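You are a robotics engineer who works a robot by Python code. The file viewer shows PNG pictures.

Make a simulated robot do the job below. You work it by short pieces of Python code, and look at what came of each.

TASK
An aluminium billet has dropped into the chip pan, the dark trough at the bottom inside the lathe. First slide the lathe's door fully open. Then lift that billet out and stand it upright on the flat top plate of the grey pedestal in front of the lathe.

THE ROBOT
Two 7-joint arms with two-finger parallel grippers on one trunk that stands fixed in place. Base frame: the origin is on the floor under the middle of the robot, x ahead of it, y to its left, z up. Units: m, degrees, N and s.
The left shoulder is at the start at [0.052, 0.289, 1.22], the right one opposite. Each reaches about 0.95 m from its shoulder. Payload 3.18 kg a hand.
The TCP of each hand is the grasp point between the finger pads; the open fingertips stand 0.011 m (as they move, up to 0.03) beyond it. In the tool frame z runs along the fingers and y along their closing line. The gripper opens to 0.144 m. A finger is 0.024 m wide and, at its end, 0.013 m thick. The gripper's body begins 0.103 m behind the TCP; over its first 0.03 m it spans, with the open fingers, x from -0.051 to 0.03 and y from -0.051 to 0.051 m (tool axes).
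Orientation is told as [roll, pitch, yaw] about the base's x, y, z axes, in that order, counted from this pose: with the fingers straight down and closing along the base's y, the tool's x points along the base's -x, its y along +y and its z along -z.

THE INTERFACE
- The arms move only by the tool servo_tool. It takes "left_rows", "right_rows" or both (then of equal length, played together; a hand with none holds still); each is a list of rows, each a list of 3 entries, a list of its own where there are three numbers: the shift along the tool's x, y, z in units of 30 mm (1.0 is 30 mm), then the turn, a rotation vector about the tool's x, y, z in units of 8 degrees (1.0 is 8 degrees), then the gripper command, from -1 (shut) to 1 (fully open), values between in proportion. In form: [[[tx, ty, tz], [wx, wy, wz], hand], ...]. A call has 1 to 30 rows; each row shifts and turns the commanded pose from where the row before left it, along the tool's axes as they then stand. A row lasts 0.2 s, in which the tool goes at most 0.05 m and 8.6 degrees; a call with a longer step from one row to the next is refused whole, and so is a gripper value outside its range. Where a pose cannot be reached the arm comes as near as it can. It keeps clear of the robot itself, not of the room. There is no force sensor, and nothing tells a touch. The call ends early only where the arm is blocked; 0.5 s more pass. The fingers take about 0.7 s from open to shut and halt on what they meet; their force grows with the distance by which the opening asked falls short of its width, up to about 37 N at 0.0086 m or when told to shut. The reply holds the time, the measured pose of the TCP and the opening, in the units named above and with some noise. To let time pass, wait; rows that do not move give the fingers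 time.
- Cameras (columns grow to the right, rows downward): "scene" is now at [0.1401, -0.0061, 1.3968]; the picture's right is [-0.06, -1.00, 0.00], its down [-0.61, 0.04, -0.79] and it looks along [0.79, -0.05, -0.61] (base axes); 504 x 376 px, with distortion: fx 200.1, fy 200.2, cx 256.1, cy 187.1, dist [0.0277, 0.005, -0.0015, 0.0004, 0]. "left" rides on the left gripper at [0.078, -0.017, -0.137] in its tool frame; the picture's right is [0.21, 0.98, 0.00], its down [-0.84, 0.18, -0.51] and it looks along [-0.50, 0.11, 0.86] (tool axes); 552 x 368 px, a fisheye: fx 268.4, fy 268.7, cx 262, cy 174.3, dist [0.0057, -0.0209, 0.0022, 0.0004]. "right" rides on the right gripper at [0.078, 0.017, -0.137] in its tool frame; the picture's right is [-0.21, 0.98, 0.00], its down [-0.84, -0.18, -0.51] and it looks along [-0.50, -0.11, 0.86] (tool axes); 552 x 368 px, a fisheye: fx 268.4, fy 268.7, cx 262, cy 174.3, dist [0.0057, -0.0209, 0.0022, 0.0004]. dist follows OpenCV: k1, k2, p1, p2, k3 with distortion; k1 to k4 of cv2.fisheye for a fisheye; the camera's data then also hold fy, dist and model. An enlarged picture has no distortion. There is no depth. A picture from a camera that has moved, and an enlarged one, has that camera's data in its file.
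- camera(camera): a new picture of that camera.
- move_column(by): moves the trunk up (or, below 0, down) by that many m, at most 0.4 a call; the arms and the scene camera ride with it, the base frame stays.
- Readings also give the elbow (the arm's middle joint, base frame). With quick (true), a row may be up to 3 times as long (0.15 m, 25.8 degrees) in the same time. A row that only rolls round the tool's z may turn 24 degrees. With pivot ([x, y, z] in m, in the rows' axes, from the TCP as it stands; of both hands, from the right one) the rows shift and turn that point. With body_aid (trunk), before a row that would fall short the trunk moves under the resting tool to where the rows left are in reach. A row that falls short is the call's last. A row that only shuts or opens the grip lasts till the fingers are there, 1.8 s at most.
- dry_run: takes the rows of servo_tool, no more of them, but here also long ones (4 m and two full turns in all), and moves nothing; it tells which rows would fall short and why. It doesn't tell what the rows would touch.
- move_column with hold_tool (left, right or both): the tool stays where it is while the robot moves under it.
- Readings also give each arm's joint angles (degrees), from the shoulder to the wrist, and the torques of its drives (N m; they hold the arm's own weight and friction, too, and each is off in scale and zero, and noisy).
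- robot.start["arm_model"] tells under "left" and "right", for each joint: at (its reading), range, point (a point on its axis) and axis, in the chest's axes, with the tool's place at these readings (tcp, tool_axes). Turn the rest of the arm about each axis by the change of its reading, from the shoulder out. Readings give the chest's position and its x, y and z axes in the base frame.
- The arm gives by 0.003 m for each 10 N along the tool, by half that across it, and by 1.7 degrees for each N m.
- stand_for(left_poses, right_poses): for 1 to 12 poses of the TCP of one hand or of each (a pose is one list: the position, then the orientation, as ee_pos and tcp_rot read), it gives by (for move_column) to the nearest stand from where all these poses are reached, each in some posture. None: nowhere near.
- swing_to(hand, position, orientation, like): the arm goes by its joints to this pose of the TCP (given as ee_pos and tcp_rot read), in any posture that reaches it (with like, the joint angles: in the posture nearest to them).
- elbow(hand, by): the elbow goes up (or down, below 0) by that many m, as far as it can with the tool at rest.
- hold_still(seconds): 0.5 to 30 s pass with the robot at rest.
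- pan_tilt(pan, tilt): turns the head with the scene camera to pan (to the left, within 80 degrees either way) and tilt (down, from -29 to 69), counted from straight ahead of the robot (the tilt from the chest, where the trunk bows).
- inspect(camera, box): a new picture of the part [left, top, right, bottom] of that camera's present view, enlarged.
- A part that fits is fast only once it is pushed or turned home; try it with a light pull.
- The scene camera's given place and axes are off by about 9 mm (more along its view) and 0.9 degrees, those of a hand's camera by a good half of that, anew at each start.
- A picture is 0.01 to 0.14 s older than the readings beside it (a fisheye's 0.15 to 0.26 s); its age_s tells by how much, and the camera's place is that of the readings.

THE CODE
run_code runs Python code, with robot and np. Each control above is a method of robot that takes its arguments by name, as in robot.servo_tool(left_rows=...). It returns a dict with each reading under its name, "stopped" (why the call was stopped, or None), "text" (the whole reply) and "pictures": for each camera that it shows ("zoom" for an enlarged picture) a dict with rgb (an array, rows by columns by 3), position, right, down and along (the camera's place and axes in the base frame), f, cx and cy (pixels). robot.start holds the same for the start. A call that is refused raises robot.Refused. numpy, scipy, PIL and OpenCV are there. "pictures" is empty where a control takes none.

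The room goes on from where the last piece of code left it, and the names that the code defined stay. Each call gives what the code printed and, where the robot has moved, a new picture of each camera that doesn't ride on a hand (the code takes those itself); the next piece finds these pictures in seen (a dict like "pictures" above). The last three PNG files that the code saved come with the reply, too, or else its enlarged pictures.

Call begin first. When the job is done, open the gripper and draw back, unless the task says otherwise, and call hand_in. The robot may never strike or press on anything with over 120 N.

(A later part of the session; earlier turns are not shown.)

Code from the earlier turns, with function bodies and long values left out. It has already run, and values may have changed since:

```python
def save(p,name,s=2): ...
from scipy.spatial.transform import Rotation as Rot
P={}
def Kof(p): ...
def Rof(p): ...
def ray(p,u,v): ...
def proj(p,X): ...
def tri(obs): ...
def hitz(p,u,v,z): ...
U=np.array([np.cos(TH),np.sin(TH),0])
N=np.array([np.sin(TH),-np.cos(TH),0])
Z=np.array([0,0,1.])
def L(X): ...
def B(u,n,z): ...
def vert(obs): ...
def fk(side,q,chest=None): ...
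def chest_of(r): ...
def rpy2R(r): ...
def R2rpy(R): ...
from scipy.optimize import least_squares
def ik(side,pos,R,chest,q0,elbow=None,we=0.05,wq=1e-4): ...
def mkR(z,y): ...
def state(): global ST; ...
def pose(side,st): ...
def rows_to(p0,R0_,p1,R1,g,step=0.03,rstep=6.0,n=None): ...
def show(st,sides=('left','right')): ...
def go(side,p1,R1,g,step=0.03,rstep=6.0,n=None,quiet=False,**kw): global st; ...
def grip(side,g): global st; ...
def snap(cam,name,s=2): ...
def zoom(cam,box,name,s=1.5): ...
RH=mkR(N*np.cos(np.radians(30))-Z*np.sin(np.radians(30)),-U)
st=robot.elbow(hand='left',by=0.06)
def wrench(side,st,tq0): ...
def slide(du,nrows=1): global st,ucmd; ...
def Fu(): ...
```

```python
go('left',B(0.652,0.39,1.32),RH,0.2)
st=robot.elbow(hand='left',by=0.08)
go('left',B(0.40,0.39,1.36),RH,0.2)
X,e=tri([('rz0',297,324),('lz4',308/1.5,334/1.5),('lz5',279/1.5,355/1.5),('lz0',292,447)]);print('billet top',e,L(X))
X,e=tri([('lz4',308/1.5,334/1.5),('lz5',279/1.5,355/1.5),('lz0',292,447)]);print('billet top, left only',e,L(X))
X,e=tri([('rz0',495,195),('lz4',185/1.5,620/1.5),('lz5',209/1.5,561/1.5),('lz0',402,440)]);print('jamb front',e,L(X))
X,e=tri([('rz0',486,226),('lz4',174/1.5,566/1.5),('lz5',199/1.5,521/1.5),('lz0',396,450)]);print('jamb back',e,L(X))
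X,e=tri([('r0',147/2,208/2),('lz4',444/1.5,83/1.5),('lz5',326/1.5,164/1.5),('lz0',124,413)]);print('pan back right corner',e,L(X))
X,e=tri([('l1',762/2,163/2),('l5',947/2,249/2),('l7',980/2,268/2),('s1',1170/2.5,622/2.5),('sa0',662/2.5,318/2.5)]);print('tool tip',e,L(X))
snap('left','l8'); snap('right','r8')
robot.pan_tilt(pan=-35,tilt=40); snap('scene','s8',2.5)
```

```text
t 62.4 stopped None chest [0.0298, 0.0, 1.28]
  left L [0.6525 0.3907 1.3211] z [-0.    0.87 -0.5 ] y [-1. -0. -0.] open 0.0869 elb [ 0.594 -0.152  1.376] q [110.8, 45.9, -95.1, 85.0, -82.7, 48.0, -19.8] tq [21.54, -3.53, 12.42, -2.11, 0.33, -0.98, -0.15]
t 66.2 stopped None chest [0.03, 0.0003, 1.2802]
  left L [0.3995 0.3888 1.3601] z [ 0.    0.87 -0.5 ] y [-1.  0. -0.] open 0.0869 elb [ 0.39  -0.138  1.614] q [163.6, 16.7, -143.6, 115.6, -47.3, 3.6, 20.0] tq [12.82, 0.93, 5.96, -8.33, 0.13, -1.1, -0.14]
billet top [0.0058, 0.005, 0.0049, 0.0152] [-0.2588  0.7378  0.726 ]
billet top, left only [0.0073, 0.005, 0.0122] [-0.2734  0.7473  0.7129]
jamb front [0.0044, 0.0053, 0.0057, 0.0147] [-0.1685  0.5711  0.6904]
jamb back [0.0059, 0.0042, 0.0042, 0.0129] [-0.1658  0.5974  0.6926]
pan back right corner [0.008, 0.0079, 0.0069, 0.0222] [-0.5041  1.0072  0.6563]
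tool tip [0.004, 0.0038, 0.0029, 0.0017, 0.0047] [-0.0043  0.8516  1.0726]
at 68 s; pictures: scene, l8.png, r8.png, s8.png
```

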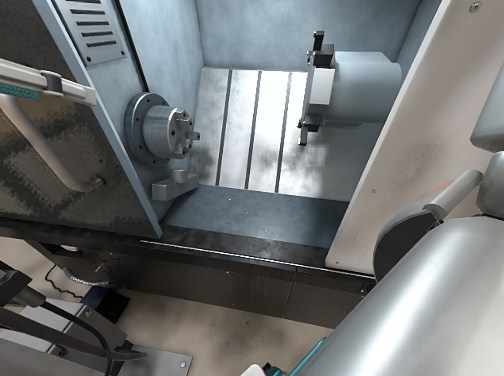

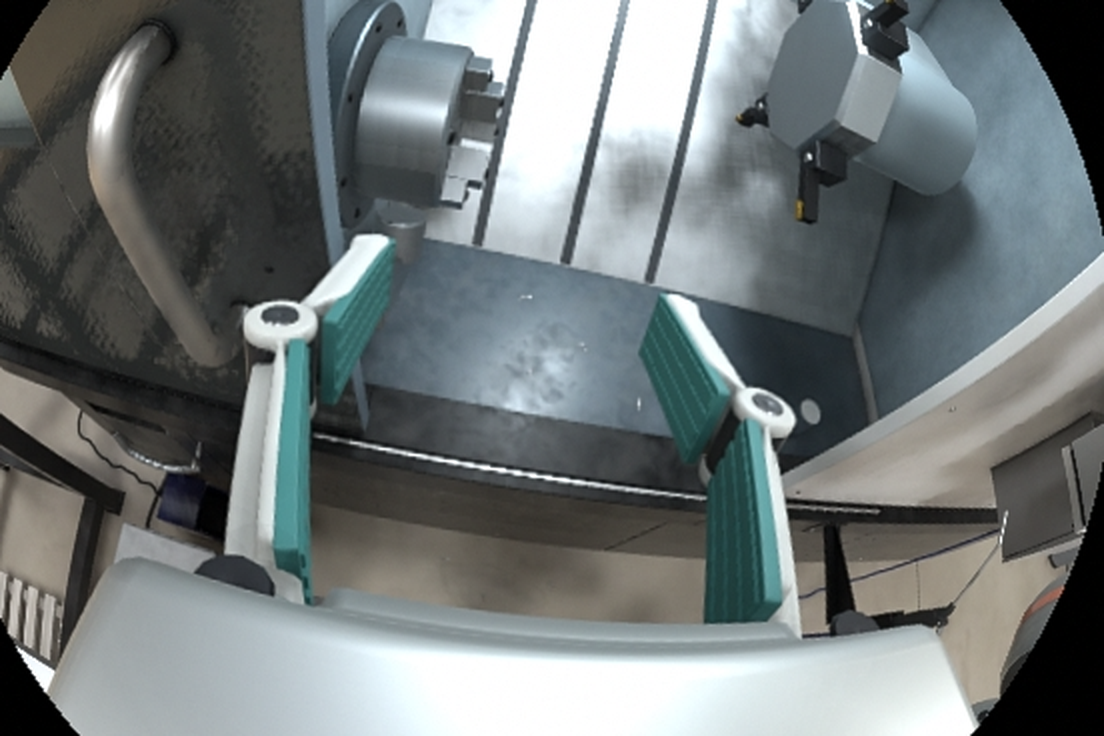

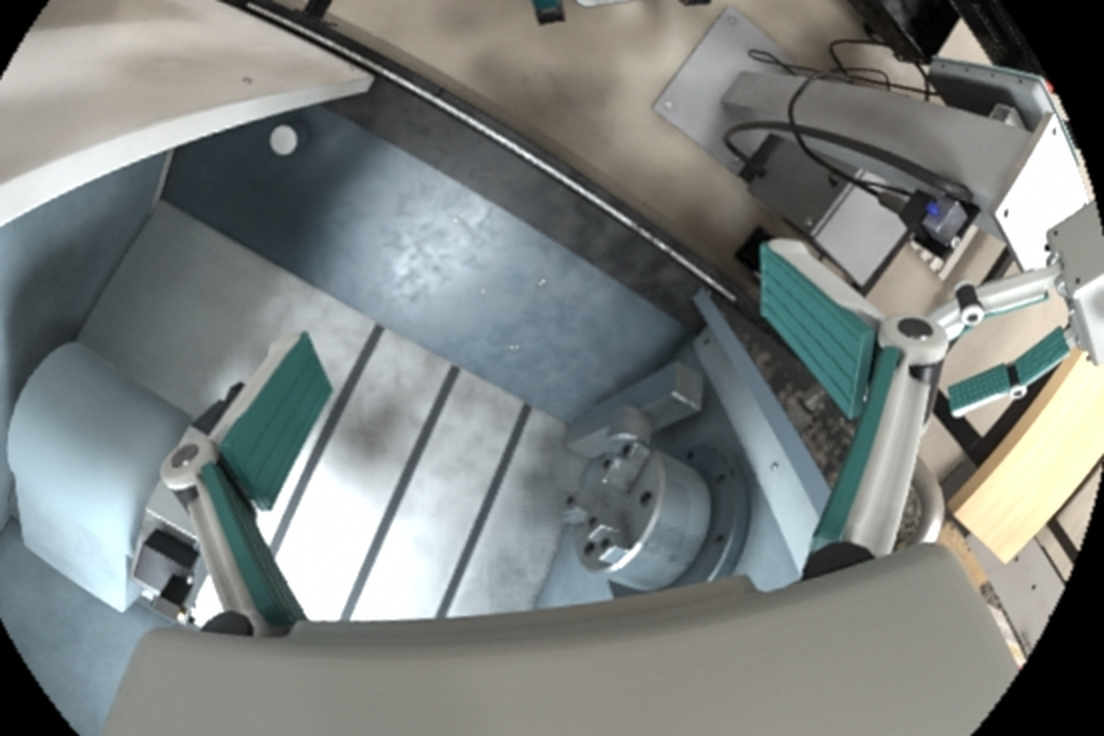

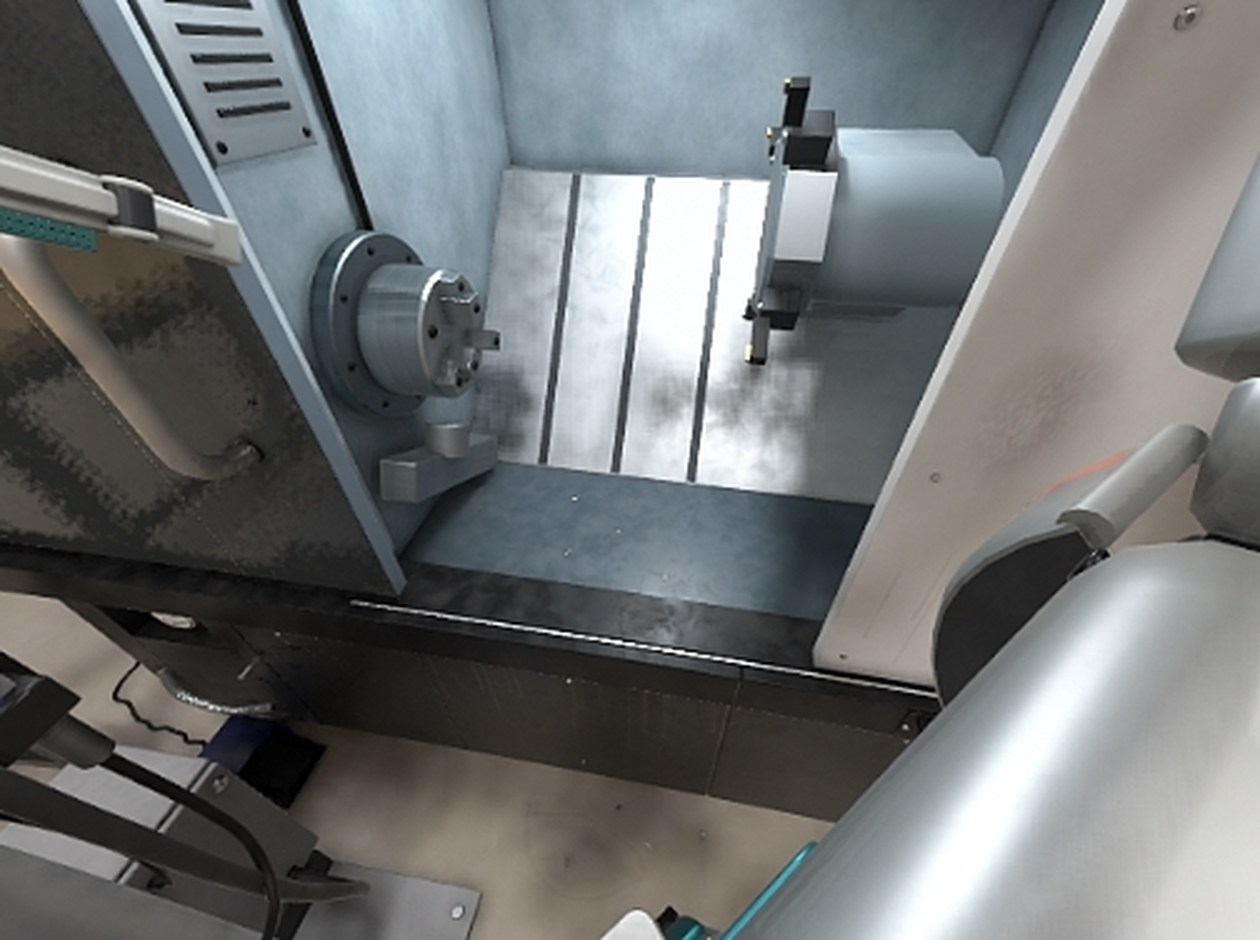

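```python
OBS={
'htop':[('s0',826/2.5,158/2.5),('r0',735/2,517/2),('sa0',258/2.5,124/2.5),('sa2',724/2.5,598/2.5),('s1',830/2.5,394/2.5),('r1',711/2,459/2)],
'doorc':[('s0',795/2.5,655/2.5),('r0',558/2,192/2),('l0',297/2,213/2),('sa0',530/2.5,622/2.5),('l1',529/2,451/2)],
'billet':[('rz0',297,324),('lz4',308/1.5,334/1.5),('lz5',279/1.5,355/1.5),('lz0',292,447),('r8',284/2,140/2),('l8',810/2,411/2),('l1',786/2,385/2),('l7',938/2,445/2)],
'screw':[('rz0',439,163),('lz0',370,418),('lz4',295/1.5,617/1.5),('lz5',301/1.5,560/1.5),('s0',1157/2.5,879/2.5),('s8',843/2.5,656/2.5),('sa0',787/2.5,607/2.5)],
'screw2':[('rz0',134,150),('lz0',6,322),('l1',940/2,372/2),('l2',996/2,432/2),('l4',1018/2,436/2),('l8',952/2,409/2),('s8',935/2.5,478/2.5),('sa0',855/2.5,404/2.5),('r8',247/2,80/2)],
'bolt':[('rz0',369,19),('lz0',371,351),('lz4',360/1.5,748/1.5),('lz5',322/1.5,650/1.5),('s8',906/2.5,727/2.5)],
'jambf':[('rz0',495,195),('lz4',185/1.5,620/1.5),('lz5',209/1.5,561/1.5),('lz0',402,440)],
'jambb':[('rz0',486,226),('lz4',174/1.5,566/1.5),('lz5',199/1.5,521/1.5),('lz0',396,450)],
'pancorner':[('r0',147/2,208/2),('lz4',444/1.5,83/1.5),('lz5',326/1.5,164/1.5),('lz0',124,413),('r8',160/2,199/2)],
'tooltip':[('l1',762/2,163/2),('l5',947/2,249/2),('l7',980/2,268/2),('s1',1170/2.5,622/2.5),('sa0',662/2.5,318/2.5),('l8',800/2,219/2),('s8',749/2.5,361/2.5)],
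'railL':[('s0',585/2.5,532/2.5),('l0',460/2,397/2),('sa0',242/2.5,632/2.5),('r8',736/2,300/2),('s8',352/2.5,603/2.5),('l7',474/2,512/2),('l3',212/2,459/2),('sa1',965/2.5,647/2.5)],
'railR':[('lz0',240,238),('lz4',660/1.5,715/1.5),('lz5',541/1.5,627/1.5),('r8',247/2,5/2),('l8',879/2,512/2)],
'strip1':[('s0',958/2.5,551/2.5),('sa0',620/2.5,458/2.5),('r0',372/2,341/2),('r8',380/2,326/2),('l8',650/2,283/2),('s8',692/2.5,481/2.5),('l7',786/2,313/2)],
'strip2':[('s0',863/2.5,508/2.5),('sa0',540/2.5,458/2.5),('r0',451/2,383/2),('r8',455/2,367/2),('l8',566/2,264/2),('s8',616/2.5,471/2.5)],
'pedA':[('s0',308/2.5,404/2.5),('l0',698/2,464/2),('sa1',814/2.5,415/2.5),('s1',374/2.5,594/2.5)],
'pedB':[('s0',232/2.5,343/2.5),('l0',752/2,561/2),('sa1',772/2.5,341/2.5),('s1',313/2.5,521/2.5)],
'pedD':[('l0',876/2,360/2),('sa1',627/2.5,415/2.5),('s1',96/2.5,716/2.5)],
'pedC':[('sa1',628/2.5,341/2.5),('s1',90/2.5,594/2.5)],
'holeA':[('s0',282/2.5,406/2.5),('l0',721/2,469/2),('sa1',795/2.5,404/2.5),('s1',350/2.5,592/2.5),('r0',1039/2,230/2),('r8',1006/2,213/2)],
'holeB':[('s0',219/2.5,353/2.5),('l0',762/2,550/2),('sa1',762/2.5,347/2.5),('s1',303/2.5,532/2.5),('r0',1066/2,302/2),('r1',1037/2,280/2)],
'holeD':[('s0',25/2.5,492/2.5),('l0',867/2,389/2),('sa1',643/2.5,404/2.5),('s1',127/2.5,685/2.5),('r8',1054/2,128/2)],
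'fbolt':[('s0',566/2.5,846/2.5),('l0',530/2,162/2),('r0',674/2,107/2),('r8',670/2,104/2),('s8',457/2.5,912/2.5),('sa1',755/2.5,917/2.5)],
}
CAL={'s':np.zeros(6),'l':np.zeros(6),'r':np.zeros(6)}
def cor(name,cal=None):
    cal=CAL if cal is None else cal
    p=dict(P[name]); c=cal[name[0]]; R=Rof(p); R2=R@Rot.from_rotvec(c[3:]).as_matrix()
    p['position']=p['position']+R@c[:3]; p['right'],p['down'],p['along']=R2.T; return p
def BA(verbose=True):
    global CAL,PT
    names=list(OBS); X0=np.array([tri(OBS[k])[0] for k in names])
    data=[]
    for j,k in enumerate(names):
        for nm,u,v in OBS[k]:
            p=P[nm]; o,d=ray(p,u,v); R=Rof(p); data.append((j,'slr'.index(nm[0]),o,R,R.T@d,0.0025 if 'z' in nm else 0.004,nm))
    J=np.array([d[0] for d in data]);C=np.array([d[1] for d in data]);O=np.array([d[2] for d in data]);RR=np.array([d[3] for d in data]);D=np.array([d[4] for d in data]);S=np.array([d[5] for d in data])
    pri=np.array([[.006,.006,.008]+[np.radians(.6)]*3,[.0035]*3+[np.radians(.35)]*3,[.0035]*3+[np.radians(.35)]*3])
    def f(x):
        c=x[:18].reshape(3,6);X=x[18:].reshape(-1,3)
        v=np.einsum('nji,nj->ni',RR,X[J]-O)-c[C,:3]; v=Rot.from_rotvec(-c[C,3:]).apply(v); v/=np.linalg.norm(v,axis=1)[:,None]
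        return np.concatenate([((v-D)/S[:,None]).ravel(),(c/pri).ravel()])
    s=least_squares(f,np.r_[np.zeros(18),X0.ravel()],loss='soft_l1')
    c=s.x[:18].reshape(3,6); CAL={k:c[i] for i,k in enumerate('slr')}; PT=dict(zip(names,s.x[18:].reshape(-1,3)))
    r=np.linalg.norm(f(s.x)[:-18].reshape(-1,3),axis=1)
    if verbose:
        for k in CAL: print(k,(CAL[k][:3]*1000).round(1),np.degrees(CAL[k][3:]).round(2))
        for j,k in enumerate(names): print(k,L(PT[k]),r[J==j].round(1))
BA()
def hitn(nm,u,v,n):
    o,d=ray(cor(nm),u,v); return L(o+d*(n-o@N)/(d@N))
def hz(nm,u,v,z): return L(hitz(cor(nm),u,v,z))
def tr(obs):
    X,e=tri([(cor(n),u,v) for n,u,v in obs]); return L(X),e
print('panel low front corner',tr([('l1',1004/2,551/2),('l2',1033/2,603/2),('l8',1003/2,558/2)]))
print('panel low back corner',tr([('l1',990/2,451/2),('l2',1023/2,489/2),('l8',992/2,468/2),('l4',1035/2,491/2)]))
robot.pan_tilt(pan=-80,tilt=0); snap('scene','s9',2.5)
robot.pan_tilt(pan=-35,tilt=40)
```

```text
s [-0.7  1.3  1.2] [-0.21  0.45 -0.13]
l [-1.2  2.2  1.5] [ 0.22  0.75 -0.  ]
r [-3.1  1.2  0.2] [ 0.17 -0.04 -0.08]
htop [0.2974 0.5653 1.3375] [1.9 0.6 0.6 0.7 0.2 0.9]
doorc [0.192  0.5629 0.7215] [1.8 1.4 0.9 2.  0.9]
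billet [-0.2524  0.7302  0.7413] [0.3 0.5 0.5 0.2 0.3 0.4 2.5 0.5]
screw [-0.1972  0.5655  0.7442] [0.4 0.2 0.6 0.4 0.6 0.5 0.1]
screw2 [-0.1972  0.5648  1.1048] [0.3 0.7 1.7 0.5 0.5 0.5 0.2 0.3 0.3]
bolt [-0.305   0.5208  0.6498] [0.3 0.4 0.6 0.3 0.6]
jambf [-0.1669  0.5677  0.7   ] [0.8 0.9 0.6 0.8]
jambb [-0.1637  0.5932  0.7028] [0.4 0.2 0.8 0.4]
pancorner [-0.494   0.9933  0.6751] [1.1 0.9 0.3 0.5 0.9]
tooltip [-0.0101  0.848   1.076 ] [1.8 0.5 0.3 0.8 0.5 0.4 0.3]
railL [0.6168 0.5517 0.7083] [1.1 0.3 0.1 0.6 0.5 0.2 0.8 0.5]
railR [-0.4523  0.5478  0.706 ] [0.3 0.2 0.2 0.5 0.8]
strip1 [0.0635 0.9989 0.6802] [0.1 0.4 0.2 0.2 0.6 0.2 0.4]
strip2 [0.2424 0.9989 0.6812] [0.4 0.5 0.4 0.5 0.3 0.7]
pedA [0.5381 0.1987 1.1728] [1.3 0.2 0.6 0.4]
pedB [0.71   0.1983 1.1762] [0.6 0.6 0.4 0.6]
pedD [0.5307 0.0248 1.1761] [0.6 0.2 0.9]
pedC [0.7217 0.0242 1.1715] [0.3 0.3]
holeA [0.5548 0.1843 1.1737] [0.5 0.4 0.2 0.3 0.3 0.3]
holeB [0.7035 0.1848 1.1715] [0.4 0.2 0.1 0.2 0.1 0.7]
holeD [0.5544 0.0395 1.1747] [0.4 0.4 0.2 0.3 0.6]
fbolt [0.4505 0.2792 0.0438] [0.1 0.4 0.5 0.5 0.1 0.5]
panel low front corner (array([-0.499 ,  0.3828,  0.979 ]), [0.0032, 0.004, 0.0015])
panel low back corner (array([-0.5628,  0.564 ,  0.9458]), [0.0027, 0.0026, 0.0015, 0.0046])
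at 71 s; pictures: scene, s9.png
```

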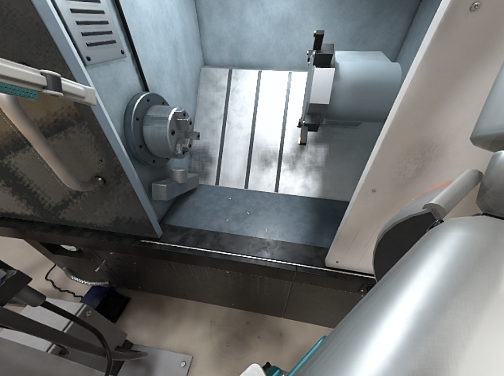

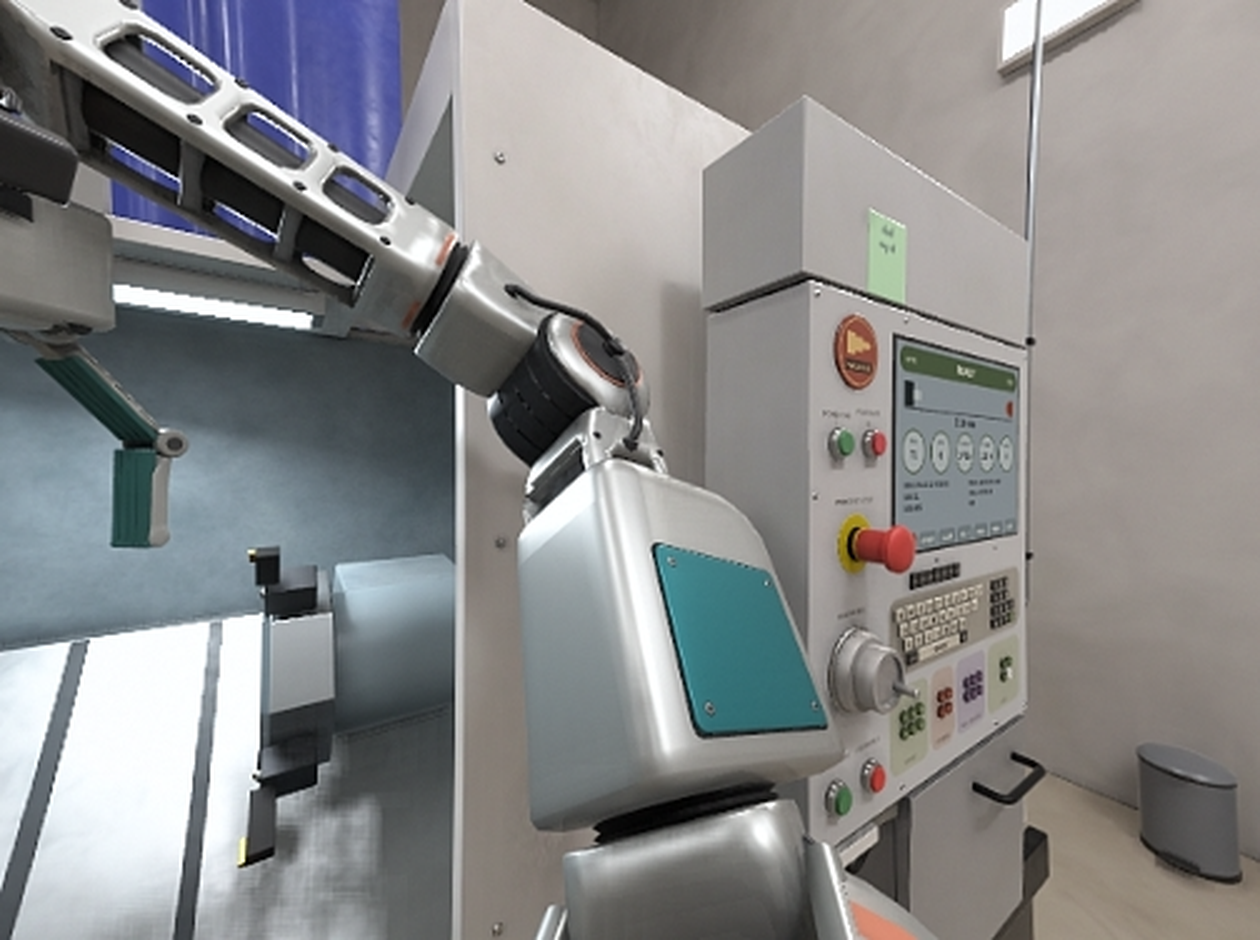

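```python
print('sill inner',hz('rz0',371,243,0.70),hz('rz0',551,358,0.70),hz('lz4',2/1.5,436/1.5,0.70),hz('lz5',400/1.5,480/1.5,0.70),hz('s8',600/2.5,588/2.5,0.70))
print('front tool',tr([('s8',787/2.5,85/2.5),('sa0',667/2.5,13/2.5),('s9',250/2.5,553/2.5),('l8',884/2,8/2)]))
print('panel',hitn('s9',706/2.5,312/2.5,0.565),hitn('s9',808/2.5,282/2.5,0.38))
for nm,pts,s in [('lz4',[(268,315),(348,352),(294,293),(325,376)],1.5),('rz0',[(264,313),(331,335),(287,290),(308,359)],1)]:
    print([hz(nm,u/s,v/s,0.7413) for u,v in pts])
BOX={'wall':([-1.2,0.565,0.6],[-0.163,0.595,2.0]),'panel':([-1.2,0.32,0.7],[-0.44,0.6,1.9]),'door':([0.545,0.56,0.6],[1.5,1.3,2.0]),
'handle':([0.63,0.47,1.0],[0.67,0.56,1.36]),'sill':([-1.2,0.52,0],[1.4,0.665,0.705]),'pan':([-1.2,0.6,0],[1.4,1.3,0.68]),
'turret':([-0.5,0.76,1.07],[0.01,1.3,1.5]),'chuck':([0.38,0.70,0.7],[0.6,1.2,1.2]),'ped':([0.535,0.02,0],[0.725,0.2,1.175]),
'reg':([0.53,0.2,0.4],[0.72,0.3,1.12]),'pendant':([0.45,-0.15,0.7],[0.78,0.02,1.18])}
LM=np.array([U,N,Z])
def spheres(side,q,chest,op=0.09):
    t,R,pts,ax=fk(side,q,chest); S=[]
    for a in np.linspace(0.1,1,6): S.append((pts[1]*(1-a)+pts[3]*a,0.075 if a<0.8 else 0.065,'up'))
    for a in np.linspace(0.1,0.85,7): S.append((pts[3]*(1-a)+pts[5]*a,0.05,'fore'))
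    S.append((pts[5],0.062,'wrist')); S.append((t-R[:,2]*0.2,0.045,'fl'))
    for y in(-0.035,0.035):
        for zz in(-0.13,-0.155): S.append((t+R@np.array([-0.005,y,zz]),0.045,'body'))
    S.append((t+R@np.array([0.085,0.017*(1 if side=='right' else -1),-0.145]),0.035,'cam'))
    for sg in(-1,1):
        S.append((t+R@np.array([0,sg*(op/2+0.007),0.012]),0.014,'tip')); S.append((t+R@np.array([0,sg*(op/2+0.012),-0.035]),0.016,'kn'))
    return S
def clear(side,q,chest,op=0.09,k=3):
    out=[]
    for c,r_,nm in spheres(side,q,chest,op):
        l_=LM@c
        for b,(lo,hi) in BOX.items():
            out.append((round(float(np.linalg.norm(np.maximum(0,np.maximum(np.array(lo)-l_,l_-np.array(hi))))-r_),3),nm,b))
    out.sort(); res=[];seen_=set()
    for o in out:
        if o[1:] not in seen_: seen_.add(o[1:]);res.append(o)
        if len(res)>=k:break
    return res
st=robot.hold_still(seconds=0.5); ch=chest_of(st)
def Rtilt(hdir,tilt):
    h=np.array(hdir,float);h/=np.linalg.norm(h); z=h*np.sin(np.radians(tilt))-Z*np.cos(np.radians(tilt)); return mkR(z,np.cross(h,Z))
def hL(phi): return -U*np.cos(np.radians(phi))+N*np.sin(np.radians(phi))
print(L(Rtilt(hL(0),60)[:,0]))
for dz in (0,-0.06,-0.12):
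  c2=(ch[0]+[0,0,dz],ch[1])
  for tilt in (50,60):
    for phi in (10,30):
        q,e,er,pts=ik('right',B(-0.252,0.73,0.72),Rtilt(hL(phi),tilt),c2,[30,10,30,60,0,0,0],elbow=B(0.02,0.38,1.0),we=0.01)
        print(dz,tilt,phi,q.round(0),round(e,4),round(er,1),'elb',L(pts[3]).round(2),'wr',L(pts[5]).round(2),clear('right',q,c2,k=4))
for tilt in (50,55,60):
    for yaw in (55,70,85):
        h=[np.cos(np.radians(yaw)),np.sin(np.radians(yaw)),0]
        q,e,er,pts=ik('right',B(0.62,0.12,1.215),Rtilt(h,tilt),ch,[90,-10,-80,60,0,0,0],elbow=np.array([0.4,-0.25,1.3]),we=0.005)
        print(tilt,yaw,q.round(0),round(e,4),round(er,1),'elb',pts[3].round(2),'wr',pts[5].round(2),robot.stand_for(right_poses=[[B(0.62,0.12,1.215).tolist(),R2rpy(Rtilt(h,tilt)).tolist()]])['text'])
```

```text
sill inner [-0.2361  0.6539  0.7   ] [-0.0791  0.6554  0.7   ] [-0.0714  0.6539  0.7   ] [-0.3816  0.6536  0.7   ] [0.2018 0.6572 0.7   ]
front tool (array([-0.0054,  0.9567,  1.4021]), [0.0037, 0.0065, 0.005, 0.0142])
panel [-0.4523  0.565   1.7105] [-0.3966  0.38    1.6796]
[array([-0.2275,  0.737 ,  0.7413]), array([-0.2758,  0.7216,  0.7413]), array([-0.2492,  0.7545,  0.7413]), array([-0.2557,  0.7039,  0.7413])]
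[array([-0.2767,  0.7356,  0.7413]), array([-0.2273,  0.7228,  0.7413]), array([-0.2666,  0.7095,  0.7413]), array([-0.237 ,  0.7504,  0.7413])]
[-0.5   -0.     0.866]
0 50 10 [ 39.  -8.  80.  68. -76. -69. -75.] 0.0 0.0 elb [0.01 0.39 1.  ] wr [-0.06  0.7   0.88] [(0.003, 'tip', 'sill'), (0.018, 'tip', 'pan'), (0.022, 'kn', 'sill'), (0.038, 'body', 'wall')]
0 50 30 [  33.  -16.   79.   82.  -67.  -49. -106.] 0.0001 0.0 elb [0.02 0.33 0.98] wr [-0.09  0.63  0.88] [(-0.001, 'body', 'wall'), (0.012, 'tip', 'sill'), (0.018, 'tip', 'pan'), (0.022, 'kn', 'sill')]
0 60 10 [ 38.  -7.  79.  58. -90. -72. -59.] 0.0 0.0 elb [0.   0.39 1.  ] wr [-0.04  0.69  0.85] [(0.004, 'tip', 'sill'), (0.017, 'kn', 'sill'), (0.02, 'tip', 'pan'), (0.031, 'body', 'sill')]
0 60 30 [ 31. -17.  78.  76. -89. -46. -85.] 0.0001 0.0 elb [0.02 0.32 0.98] wr [-0.06  0.62  0.85] [(-0.007, 'body', 'wall'), (0.013, 'tip', 'sill'), (0.016, 'kn', 'sill'), (0.02, 'tip', 'pan')]
-0.06 50 10 [ 46. -13.  84.  79. -80. -66. -86.] 0.0 0.0 elb [0.05 0.39 0.97] wr [-0.06  0.7   0.88] [(0.003, 'tip', 'sill'), (0.018, 'tip', 'pan'), (0.022, 'kn', 'sill'), (0.038, 'body', 'wall')]
-0.06 50 30 [  25.  -15.   63.   93.  -49.  -68. -106.] 0.0 0.0 elb [-0.01  0.31  0.9 ] wr [-0.09  0.63  0.88] [(-0.001, 'body', 'wall'), (0.012, 'tip', 'sill'), (0.018, 'tip', 'pan'), (0.022, 'kn', 'sill')]
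-0.06 60 10 [ 43. -12.  82.  72. -93. -68. -71.] 0.0 0.0 elb [0.04 0.38 0.96] wr [-0.04  0.69  0.85] [(0.004, 'tip', 'sill'), (0.017, 'kn', 'sill'), (0.02, 'tip', 'pan'), (0.031, 'body', 'sill')]
-0.06 60 30 [ 29. -19.  70.  88. -74. -53. -97.] 0.0001 0.0 elb [0.02 0.3  0.92] wr [-0.06  0.62  0.85] [(-0.007, 'body', 'wall'), (0.013, 'tip', 'sill'), (0.016, 'kn', 'sill'), (0.02, 'tip', 'pan')]
-0.12 50 10 [ 54. -15.  89.  88. -84. -63. -94.] 0.0 0.0 elb [0.08 0.4  0.95] wr [-0.06  0.7   0.88] [(0.003, 'tip', 'sill'), (0.018, 'tip', 'pan'), (0.022, 'kn', 'sill'), (0.038, 'body', 'wall')]
-0.12 50 30 [  57.  -21.   98.  102.  -73.  -38. -135.] 0.0 0.0 elb [0.11 0.37 0.97] wr [-0.09  0.63  0.88] [(-0.001, 'body', 'wall'), (0.012, 'tip', 'sill'), (0.018, 'tip', 'pan'), (0.022, 'kn', 'sill')]
-0.12 60 10 [  52.  -16.   89.   83. -101.  -61.  -79.] 0.0 0.0 elb [0.08 0.39 0.94] wr [-0.04  0.69  0.85] [(0.004, 'tip', 'sill'), (0.017, 'kn', 'sill'), (0.02, 'tip', 'pan'), (0.031, 'body', 'sill')]
-0.12 60 30 [  34.  -22.   72.   98.  -71.  -53. -108.] 0.0 0.0 elb [0.05 0.3  0.87] wr [-0.06  0.62  0.85] [(-0.007, 'body', 'wall'), (0.013, 'tip', 'sill'), (0.017, 'kn', 'sill'), (0.02, 'tip', 'pan')]
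Traceback (most recent call last):
  File "code15", line 49, in <module>
    print(tilt,yaw,q.round(0),round(e,4),round(er,1),'elb',pts[3].round(2),'wr',pts[5].round(2),robot.stand_for(right_poses=[[B(0.62,0.12,1.215).tolist(),R2rpy(Rtilt(h,tilt)).tolist()]])['text'])
                                                                                                ~~~~~~~~~~~~~~~^^^^^^^^^^^^^^^^^^^^^^^^^^^^^^^^^^^^^^^^^^^^^^^^^^^^^^^^^^^^^^^^^^^^^^^^^^^
Refused: a pose must be a list of 6 entries
at 71 s; pictures: scene
```

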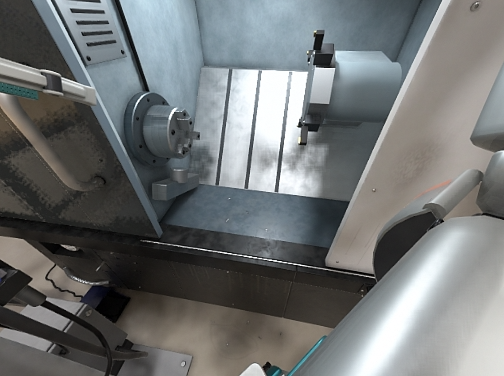

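```python
BOX['sill']=([-1.2,0.52,0],[1.4,0.657,0.703]); BOX['panel']=([-1.2,0.32,0.7],[-0.39,0.6,1.9])
for tilt in (50,55,60,65):
    for yaw in (55,70,85):
        h=[np.cos(np.radians(yaw)),np.sin(np.radians(yaw)),0]
        q,e,er,pts=ik('right',B(0.625,0.115,1.215),Rtilt(h,tilt),ch,[90,-10,-80,60,0,0,0],elbow=np.array([0.4,-0.25,1.3]),we=0.005)
        print(tilt,yaw,q.round(0),round(e,4),round(er,1),'elb',pts[3].round(2),'wr',pts[5].round(2),robot.stand_for(right_poses=[B(0.625,0.115,1.215).tolist()+R2rpy(Rtilt(h,tilt)).tolist()])['text'])
show(st)
```

```text
50 55 [  97.  -22.  -81.   67. -136.   68.   22.] 0.0 0.0 elb [ 0.37 -0.13  1.32] wr [0.41 0.21 1.38] by: None
50 70 [  96.  -19.  -81.   63. -116.   59.    0.] 0.0 0.0 elb [ 0.38 -0.14  1.32] wr [0.46 0.18 1.38] by: None
50 85 [ 97. -20. -81.  53. -93.  59. -31.] 0.0 0.0 elb [ 0.38 -0.14  1.32] wr [0.5  0.17 1.38] by: None
55 55 [  96.  -19.  -83.   72. -141.   63.   30.] 0.0 0.0 elb [ 0.38 -0.14  1.32] wr [0.4  0.19 1.36] by: None
55 70 [  95.  -16.  -83.   68. -118.   52.    8.] 0.0 0.0 elb [ 0.39 -0.16  1.32] wr [0.45 0.17 1.36] by: None
55 85 [ 96. -16. -83.  58. -90.  50. -28.] 0.0 0.0 elb [ 0.39 -0.16  1.32] wr [0.5  0.16 1.36] by: None
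60 55 [  95.  -17.  -85.   76.   65.  -59. -111.] 0.0 0.0 elb [ 0.39 -0.15  1.31] wr [0.4  0.19 1.34] by: 0.0
60 70 [  95.  -14.  -85.   73. -122.   45.   15.] 0.0 0.0 elb [ 0.4  -0.17  1.31] wr [0.45 0.16 1.34] by: None
60 85 [ 95. -14. -86.  63. -86.  42. -25.] 0.0 0.0 elb [ 0.39 -0.17  1.31] wr [0.5  0.15 1.34] by: None
65 55 [  94.  -16.  -87.   79.   56.  -56. -104.] 0.0 0.0 elb [ 0.39 -0.16  1.31] wr [0.39 0.18 1.32] by: 0.0
65 70 [  94.  -12.  -88.   76. -127.   38.   25.] 0.0 0.0 elb [ 0.4  -0.18  1.3 ] wr [0.44 0.15 1.32] by: None
65 85 [ 94. -12. -89.  66. -80.  33. -24.] 0.0 0.0 elb [ 0.4  -0.18  1.31] wr [0.5  0.14 1.32] by: 0.0
t 71.1 stopped None chest [0.0298, 0.0001, 1.2802]
  left L [0.3993 0.389  1.3602] z [ 0.    0.87 -0.5 ] y [-1.  0. -0.] open 0.0869 elb [ 0.394 -0.142  1.613] q [163.4, 16.9, -143.4, 115.5, -47.4, 3.8, 19.8] tq [13.55, 1.05, 5.63, -8.51, 0.12, -1.1, -0.12]
  right L [0.0863 0.4877 1.4836] z [ 0.  0. -1.] y [ 0.71 -0.7   0.  ] open 0.1435 elb [-0.206  0.457  1.574] q [159.6, 33.5, -119.7, 79.7, -101.3, 152.0, 158.9] tq [18.13, -8.14, 5.08, -7.83, -0.1, 0.06, -0.13]
at 71 s; pictures: scene
```

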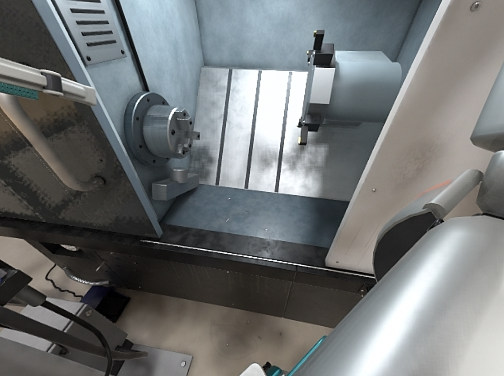

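```python
def jpath_clear(side,q0,q1,chest,n=20,op=0.09):
    w=[];tp=[]
    for a in np.linspace(0,1,n):
        q=np.array(q0)*(1-a)+np.array(q1)*a; w.append(clear(side,q,chest,op,1)[0]); tp.append(fk(side,q,chest)[0])
    return min(w),np.array(tp)
pl=np.array([0.24,0.56,1.42])
for yaw in (-30,0,30):
  h=[np.cos(np.radians(yaw-30)),np.sin(np.radians(yaw-30)),0]
  for tilt in (30,50):
    q,e,er,pts=ik('left',pl,Rtilt(h,tilt),ch,st['left_joint angles'],elbow=np.array([0.0,0.6,1.45]),we=0.002)
    print(yaw,tilt,q.round(0),round(e,4),'elb',pts[3].round(2),'wr',pts[5].round(2),jpath_clear('left',st['left_joint angles'],q,ch)[0])
robot.pan_tilt(pan=80,tilt=20); snap('scene','s10',2.5)
```

```text
-30 30 [  49.  124.  -16.   91.  -90.  145. -113.] 0.0 elb [-0.08  0.6   1.43] wr [0.18 0.67 1.64] (0.08, 'up', 'pendant')
-30 50 [  82.  110.  -32.   90.  -91.  147. -101.] 0.0 elb [-0.05  0.64  1.32] wr [0.14 0.73 1.58] (0.092, 'up', 'pendant')
0 30 [  65.  116.  -13.  101. -104.  144.  -73.] 0.0 elb [-0.08  0.62  1.37] wr [0.13 0.62 1.64] (0.087, 'up', 'pendant')
0 50 [ 108.  110.  -40.  105. -102.  137.  -62.] 0.0 elb [-0.06  0.64  1.27] wr [0.07 0.66 1.58] (0.107, 'up', 'pendant')
30 30 [  68.  115.   -7.  110. -117.  146.  -42.] 0.0 elb [-0.08  0.62  1.37] wr [0.11 0.56 1.64] (0.088, 'up', 'pendant')
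30 50 [ 112.  108.  -34.  120. -122.  142.  -35.] 0.0 elb [-0.05  0.64  1.27] wr [0.05 0.56 1.58] (0.11, 'up', 'pendant')
at 73 s; pictures: scene, s10.png
```

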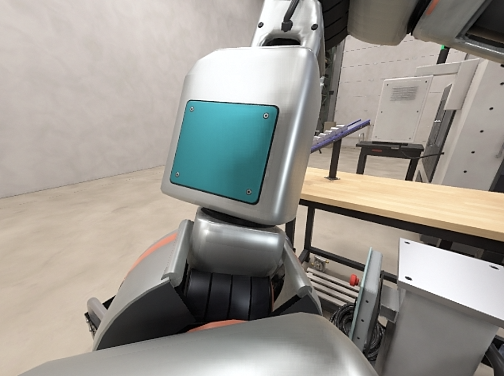

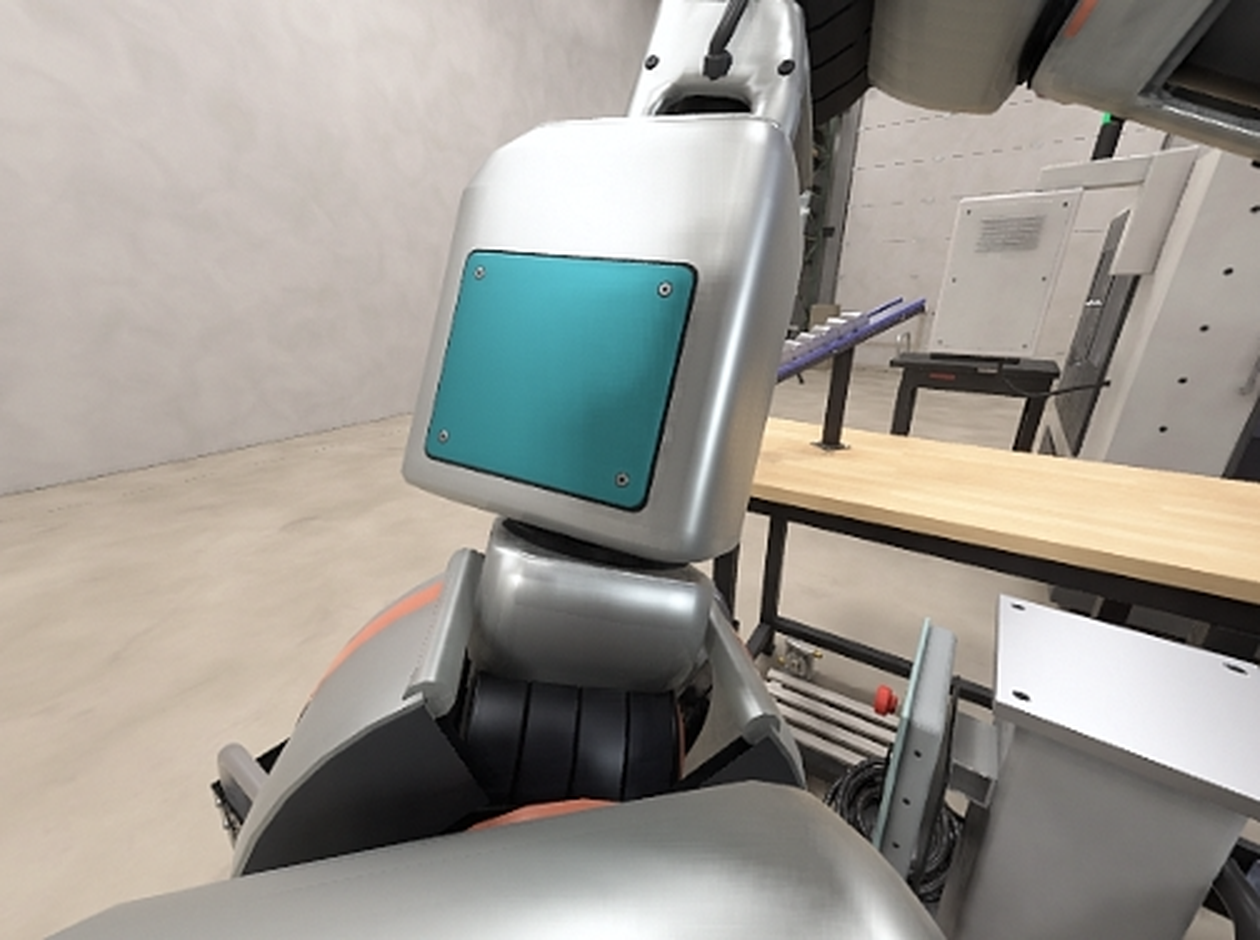

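```python
pl=np.array([0.36,0.60,1.42]); Rp=Rtilt([np.cos(np.radians(-40)),np.sin(np.radians(-40)),0],60)
best=None
for q0 in ([120,100,-70,90,-80,100,-50],[150,90,-90,90,-60,100,-20],st['left_joint angles']):
    q,e,er,pts=ik('left',pl,Rp,ch,q0,elbow=np.array([0.0,0.63,1.42]),we=0.002)
    w,tp=jpath_clear('left',st['left_joint angles'],q,ch)
    print(q.round(0),round(e,4),'elb',pts[3].round(2),'wr',pts[5].round(2),w); 
    if e<0.002 and best is None: best=q;btp=tp
print(btp[::3].round(2))
```

```text
[ 70. 113. -36.  89. -66. 102. -75.] 0.0 elb [-0.06  0.63  1.35] wr [0.19 0.74 1.55] (0.085, 'up', 'pendant')
[ 94. 104. -46.  89. -83. 113. -71.] 0.0 elb [-0.02  0.65  1.3 ] wr [0.19 0.74 1.55] (0.095, 'up', 'pendant')
[103. 102. -52.  89. -88. 116. -71.] 0.0 elb [-0.01  0.65  1.29] wr [0.19 0.74 1.55] (0.1, 'up', 'pendant')
[[0.56 0.01 1.36]
 [0.55 0.   1.37]
 [0.56 0.07 1.4 ]
 [0.57 0.19 1.41]
 [0.56 0.34 1.4 ]
 [0.5  0.49 1.39]
 [0.4  0.58 1.4 ]]
at 73 s; pictures: none, as the robot has not moved
```

```python
robot.pan_tilt(pan=30,tilt=20)
q,e,er,pts=ik('left',pl,Rp,ch,[120,90,-70,90,-80,110,-60],elbow=np.array([0.06,0.64,1.40]),we=0.002); print(q.round(0),pts[3])
st=robot.swing_to(hand='left',position=pl.tolist(),orientation=R2rpy(Rp).tolist(),like=q.tolist()); show(st)
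snap('left','l11')
for tilt in (50,55,60,65):
    print(tilt,[ (yaw,robot.stand_for(right_poses=[B(0.625,0.115,1.215).tolist()+R2rpy(Rtilt([np.cos(np.radians(yaw)),np.sin(np.radians(yaw)),0],tilt)).tolist()])['text']) for yaw in (45,55,65,75,85)])
```

```text
[ 96. 103. -47.  89. -85. 114. -71.] [-0.01286665  0.64837948  1.29459348]
Traceback (most recent call last):
  File "code19", line 4, in <module>
    st=robot.swing_to(hand='left',position=pl.tolist(),orientation=R2rpy(Rp).tolist(),like=q.tolist()); show(st)
Refused: it found no way there; nothing moved
at 75 s; pictures: scene
```

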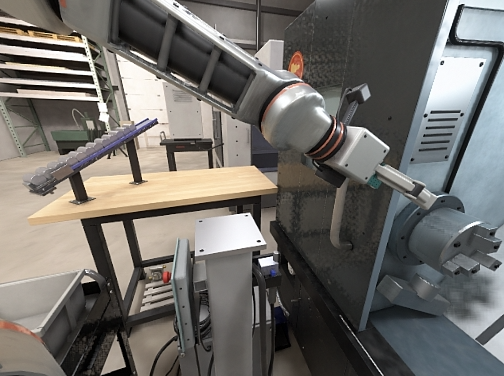

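```python
def swing_q(side,q):
    global st
    t,R,pts,ax=fk(side,q,chest_of(st))
    st=robot.swing_to(hand=side,position=t.tolist(),orientation=R2rpy(R).tolist(),like=[float(a) for a in q]); show(st,(side,))
    print('   dq',(np.array(st[side+'_joint angles'])-q).round(0))
qa=np.array(st['left_joint angles']); qb=np.array([110,98,-58,88,-88,112,-68.])
print(jpath_clear('left',qa,qb,ch)[0],fk('left',qb,ch)[0])
for a in (0.25,0.5,0.75,1.0):
    swing_q('left',qa*(1-a)+qb*a)
snap('left','l11')
```

```text
(0.103, 'up', 'pendant') [0.39195005 0.59419961 1.43235341]
t 76.6 stopped None chest [0.0299, 0.0, 1.2798]
  left L [0.4176 0.3614 1.4196] z [-0.14  0.86 -0.49] y [-0.99 -0.16 -0.  ] open 0.0869 elb [ 0.503 -0.186  1.535] q [149.1, 37.7, -120.5, 108.7, -60.4, 32.1, -0.2] tq [14.61, -3.2, 9.32, -7.35, -0.01, -1.19, -0.1]
   dq [-1.  1.  2.  0. -3.  1.  2.]
t 78.1 stopped None chest [0.0298, 0.0002, 1.2806]
  left L [0.529  0.2656 1.4684] z [-0.14  0.88 -0.45] y [-0.98 -0.17 -0.03] open 0.0869 elb [ 0.543 -0.271  1.462] q [145.4, 56.1, -112.3, 101.9, -59.3, 53.1, -27.2] tq [14.78, -8.6, 9.87, -5.23, 0.22, -1.04, -0.07]
   dq [  9.  -1. -12.   0.   8.  -5.  -3.]
Traceback (most recent call last):
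  File "code20", line 10, in <module>
    swing_q('left',qa*(1-a)+qb*a)
    ~~~~~~~^^^^^^^^^^^^^^^^^^^^^^
  File "code20", line 5, in swing_q
    st=robot.swing_to(hand=side,position=t.tolist(),orientation=R2rpy(R).tolist(),like=[float(a) for a in q]); show(st,(side,))
Refused: it found no way there; nothing moved
at 78 s; pictures: scene
```

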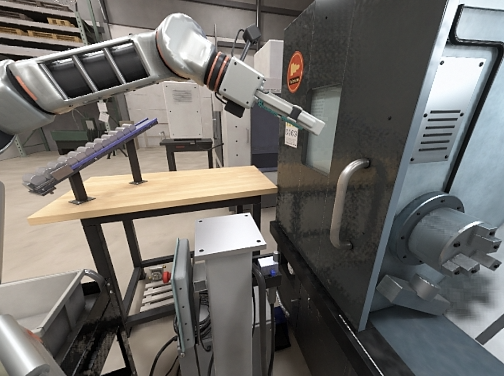

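```python
def dry(side,wps,g=0.2):
    p0,Rc=pose(side,st); rows=[]
    for p1,R1 in wps:
        rows+=rows_to(p0,Rc,np.array(p1),R1,g,step=0.08,rstep=15); p0,Rc=np.array(p1),R1
    return len(rows),robot.dry_run(**{side+'_rows':rows})['text']
for pl,yaw,tilt in [((0.38,0.60,1.44),-40,60),((0.45,0.62,1.48),-20,60),((0.45,0.65,1.48),0,50)]:
    print(pl,dry('left',[(pl,Rtilt([np.cos(np.radians(yaw)),np.sin(np.radians(yaw)),0],tilt))]))
```

```text
(0.38, 0.6, 1.44) (6, 'every row is in reach')
(0.45, 0.62, 1.48) (6, 'every row is in reach')
(0.45, 0.65, 1.48) (6, 'every row is in reach')
at 78 s; pictures: scene
```

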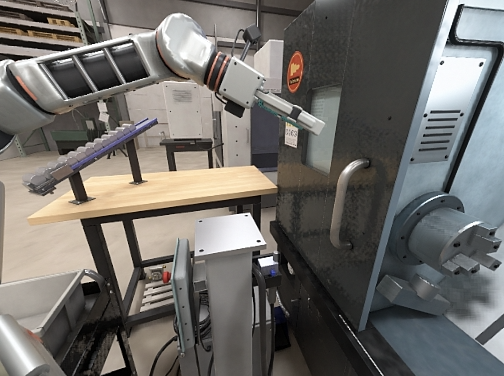

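```python
def Ryaw(yaw,tilt): return Rtilt([np.cos(np.radians(yaw)),np.sin(np.radians(yaw)),0],tilt)
go('left',(0.43,0.64,1.46),Ryaw(-45,55),1.0)
snap('left','l11')
for tilt in (50,55,60,65):
    print(tilt,[ (yaw,robot.stand_for(right_poses=[B(0.625,0.115,1.215).tolist()+R2rpy(Ryaw(yaw,tilt)).tolist()])['text']) for yaw in (45,55,65,75,85)])
```

```text
t 81.9 stopped None chest [0.0316, -0.0006, 1.28]
  left L [ 0.7583 -0.1449  1.4611] z [-0.01  0.82 -0.57] y [-1.   -0.01 -0.  ] open 0.1436 elb [ 0.523 -0.384  1.362] q [155.4, 79.8, -104.8, 59.7, -105.2, 135.3, -94.0] tq [8.53, -20.92, 7.18, 2.31, 0.83, 0.1, -0.12]
50 [(45, 'by: None'), (55, 'by: None'), (65, 'by: None'), (75, 'by: None'), (85, 'by: None')]
55 [(45, 'by: None'), (55, 'by: None'), (65, 'by: 0.0'), (75, 'by: None'), (85, 'by: None')]
60 [(45, 'by: None'), (55, 'by: 0.0'), (65, 'by: 0.0'), (75, 'by: -0.1'), (85, 'by: -0.1')]
65 [(45, 'by: None'), (55, 'by: 0.0'), (65, 'by: 0.0'), (75, 'by: -0.1'), (85, 'by: 0.0')]
at 82 s; pictures: scene, l11.png
```

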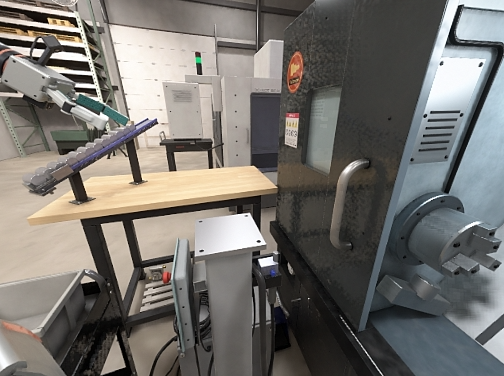

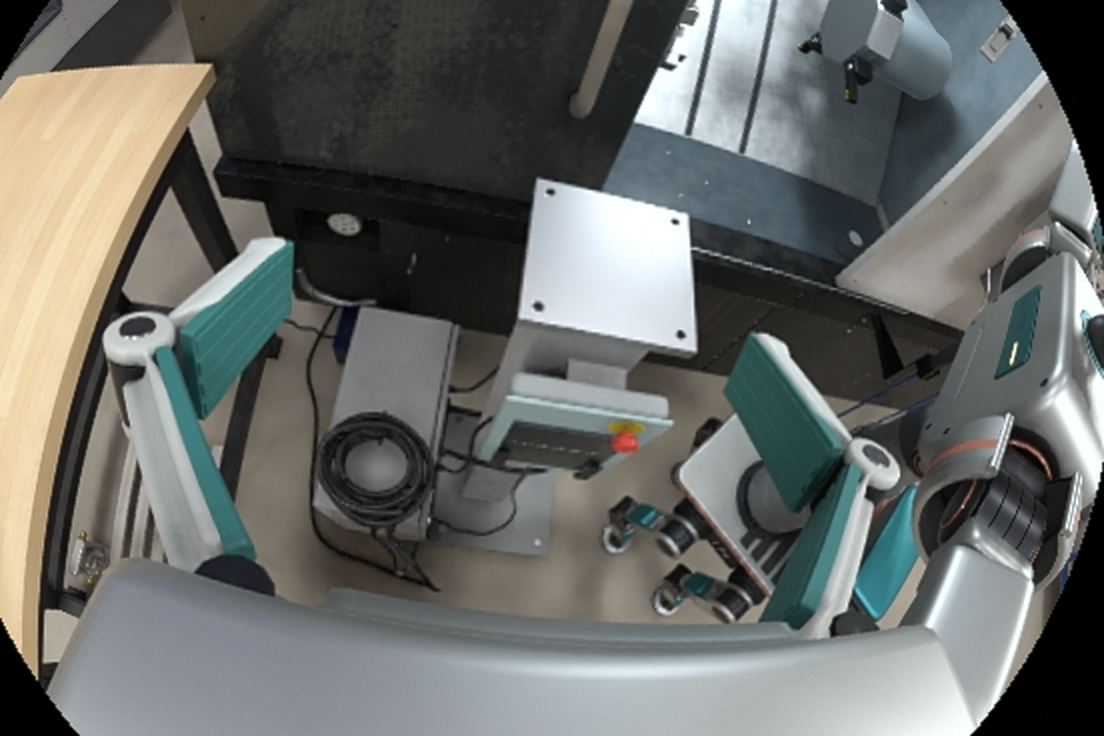

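```python
ch=chest_of(st)
TILT=65
# carry path, from the pick to the plate: (u,n,z,yaw,elbow hint in base)
path=[(-0.252,0.73,0.722,-130),(-0.18,0.725,0.77,-130),(-0.05,0.72,0.83,-125),(0.05,0.72,0.88,-100),(0.15,0.70,0.95,-65),(0.28,0.62,1.05,-30),(0.38,0.50,1.17,0),(0.46,0.36,1.27,28),(0.55,0.22,1.28,48),(0.625,0.115,1.26,60),(0.625,0.115,1.215,60)]
q=np.array([38,-7,79,58,-90,-72,-59.]); QP=[]
for u,n,z,yaw in path:
    q,e,er,pts=ik('right',B(u,n,z),Ryaw(yaw,TILT),ch,q,elbow=np.array([0.33,-0.27,z+0.05]),we=0.004); QP.append(q)
    print((u,n,z,yaw),q.round(0),round(e,4),'elb',L(pts[3]).round(2),'wr',L(pts[5]).round(2),clear('right',q,ch,0.07,3))
W=[np.array(st['right_joint angles']),np.array([148,8,-104,82,-101,135,130.]),np.array([125,2,-90,84,-75,80,60.]),np.array([105,2,-76,86,-35,15,-20.]),np.array([90,2,-62,88,10,-35,-70.]),QP[7]]
for a,b in zip(W[:-1],W[1:]):
    w,tp=jpath_clear('right',a,b,ch,op=0.144); print(b.round(0),w,L(tp[10]).round(2),L(tp[-1]).round(2),'elb',L(fk('right',b,ch)[2][3]).round(2))
```

```text
(-0.252, 0.73, 0.722, -130) [ 32.   1.  58.  46. -67. -94. -43.] 0.0 elb [-0.05  0.41  0.98] wr [-0.03  0.71  0.83] [(0.021, 'tip', 'sill'), (0.023, 'tip', 'pan'), (0.025, 'kn', 'sill')]
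(-0.18, 0.725, 0.77, -130) [  31.   -2.   44.   53.  -52. -110.  -40.] 0.0 elb [-0.03  0.39  0.98] wr [0.05 0.71 0.88] [(0.054, 'tip', 'sill'), (0.065, 'kn', 'wall'), (0.068, 'kn', 'sill')]
(-0.05, 0.72, 0.83, -125) [  35.   -3.   21.   52.  -26. -135.  -26.] 0.0 elb [0.  0.4 1. ] wr [0.17 0.68 0.94] [(0.094, 'cam', 'turret'), (0.11, 'tip', 'sill'), (0.114, 'tip', 'wall')]
(0.05, 0.72, 0.88, -100) [  28.   -2.   -4.   69.  -15. -135.  -40.] 0.0 elb [-0.02  0.37  0.97] wr [0.24 0.59 0.99] [(0.118, 'wrist', 'chuck'), (0.127, 'cam', 'turret'), (0.151, 'body', 'chuck')]
(0.15, 0.7, 0.95, -65) [  23.    8.  -26.   95.   -3. -129.  -62.] 0.0 elb [-0.08  0.39  0.96] wr [0.23 0.49 1.06] [(0.132, 'up', 'wall'), (0.14, 'body', 'chuck'), (0.154, 'fore', 'wall')]
(0.28, 0.62, 1.05, -30) [  38.   19.  -50.  113.   26. -132.  -66.] 0.0 elb [-0.08  0.48  1.02] wr [0.22 0.4  1.16] [(0.06, 'up', 'wall'), (0.084, 'tip', 'chuck'), (0.102, 'fore', 'wall')]
(0.38, 0.5, 1.17, 0) [  66.   21.  -66.  121.   54. -127.  -66.] 0.0 elb [-0.02  0.54  1.15] wr [0.22 0.34 1.28] [(0.077, 'up', 'wall'), (0.127, 'fore', 'wall'), (0.137, 'tip', 'door')]
(0.46, 0.36, 1.27, 28) [ 93.  16. -77. 116.  66. -95. -79.] 0.0 elb [0.03 0.55 1.31] wr [0.24 0.29 1.38] [(0.102, 'up', 'wall'), (0.14, 'tip', 'reg'), (0.147, 'tip', 'ped')]
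(0.55, 0.22, 1.28, 48) [ 99.   1. -82.  99.  64. -69. -97.] 0.0 elb [0.1  0.48 1.34] wr [0.32 0.23 1.39] [(0.086, 'tip', 'ped'), (0.105, 'kn', 'ped'), (0.141, 'tip', 'reg')]
(0.625, 0.115, 1.26, 60) [  97.  -14.  -84.   78.   65.  -52. -116.] 0.0 elb [0.16 0.4  1.33] wr [0.4  0.17 1.37] [(0.066, 'tip', 'ped'), (0.077, 'tip', 'pendant'), (0.084, 'kn', 'ped')]
(0.625, 0.115, 1.215, 60) [  89.  -15.  -82.   79.   58.  -54. -117.] 0.0 elb [0.16 0.4  1.28] wr [0.4  0.17 1.32] [(0.021, 'tip', 'ped'), (0.039, 'kn', 'ped'), (0.046, 'tip', 'pendant')]
[ 148.    8. -104.   82. -101.  135.  130.] (0.044, 'up', 'wall') [0.18 0.43 1.46] [0.25 0.36 1.41] elb [-0.04  0.4   1.58]
[125.   2. -90.  84. -75.  80.  60.] (0.141, 'up', 'wall') [0.35 0.29 1.34] [0.41 0.17 1.31] elb [0.05 0.44 1.49]
[105.   2. -76.  86. -35.  15. -20.] (0.129, 'tip', 'ped') [0.46 0.07 1.39] [0.5  0.09 1.5 ] elb [0.09 0.48 1.38]
[ 90.   2. -62.  88.  10. -35. -70.] (0.159, 'up', 'wall') [0.54 0.18 1.57] [0.57 0.29 1.55] elb [0.1  0.49 1.29]
[ 93.  16. -77. 116.  66. -95. -79.] (0.097, 'tip', 'handle') [0.54 0.32 1.41] [0.46 0.36 1.27] elb [0.03 0.55 1.31]
at 82 s; pictures: none, as the robot has not moved
```

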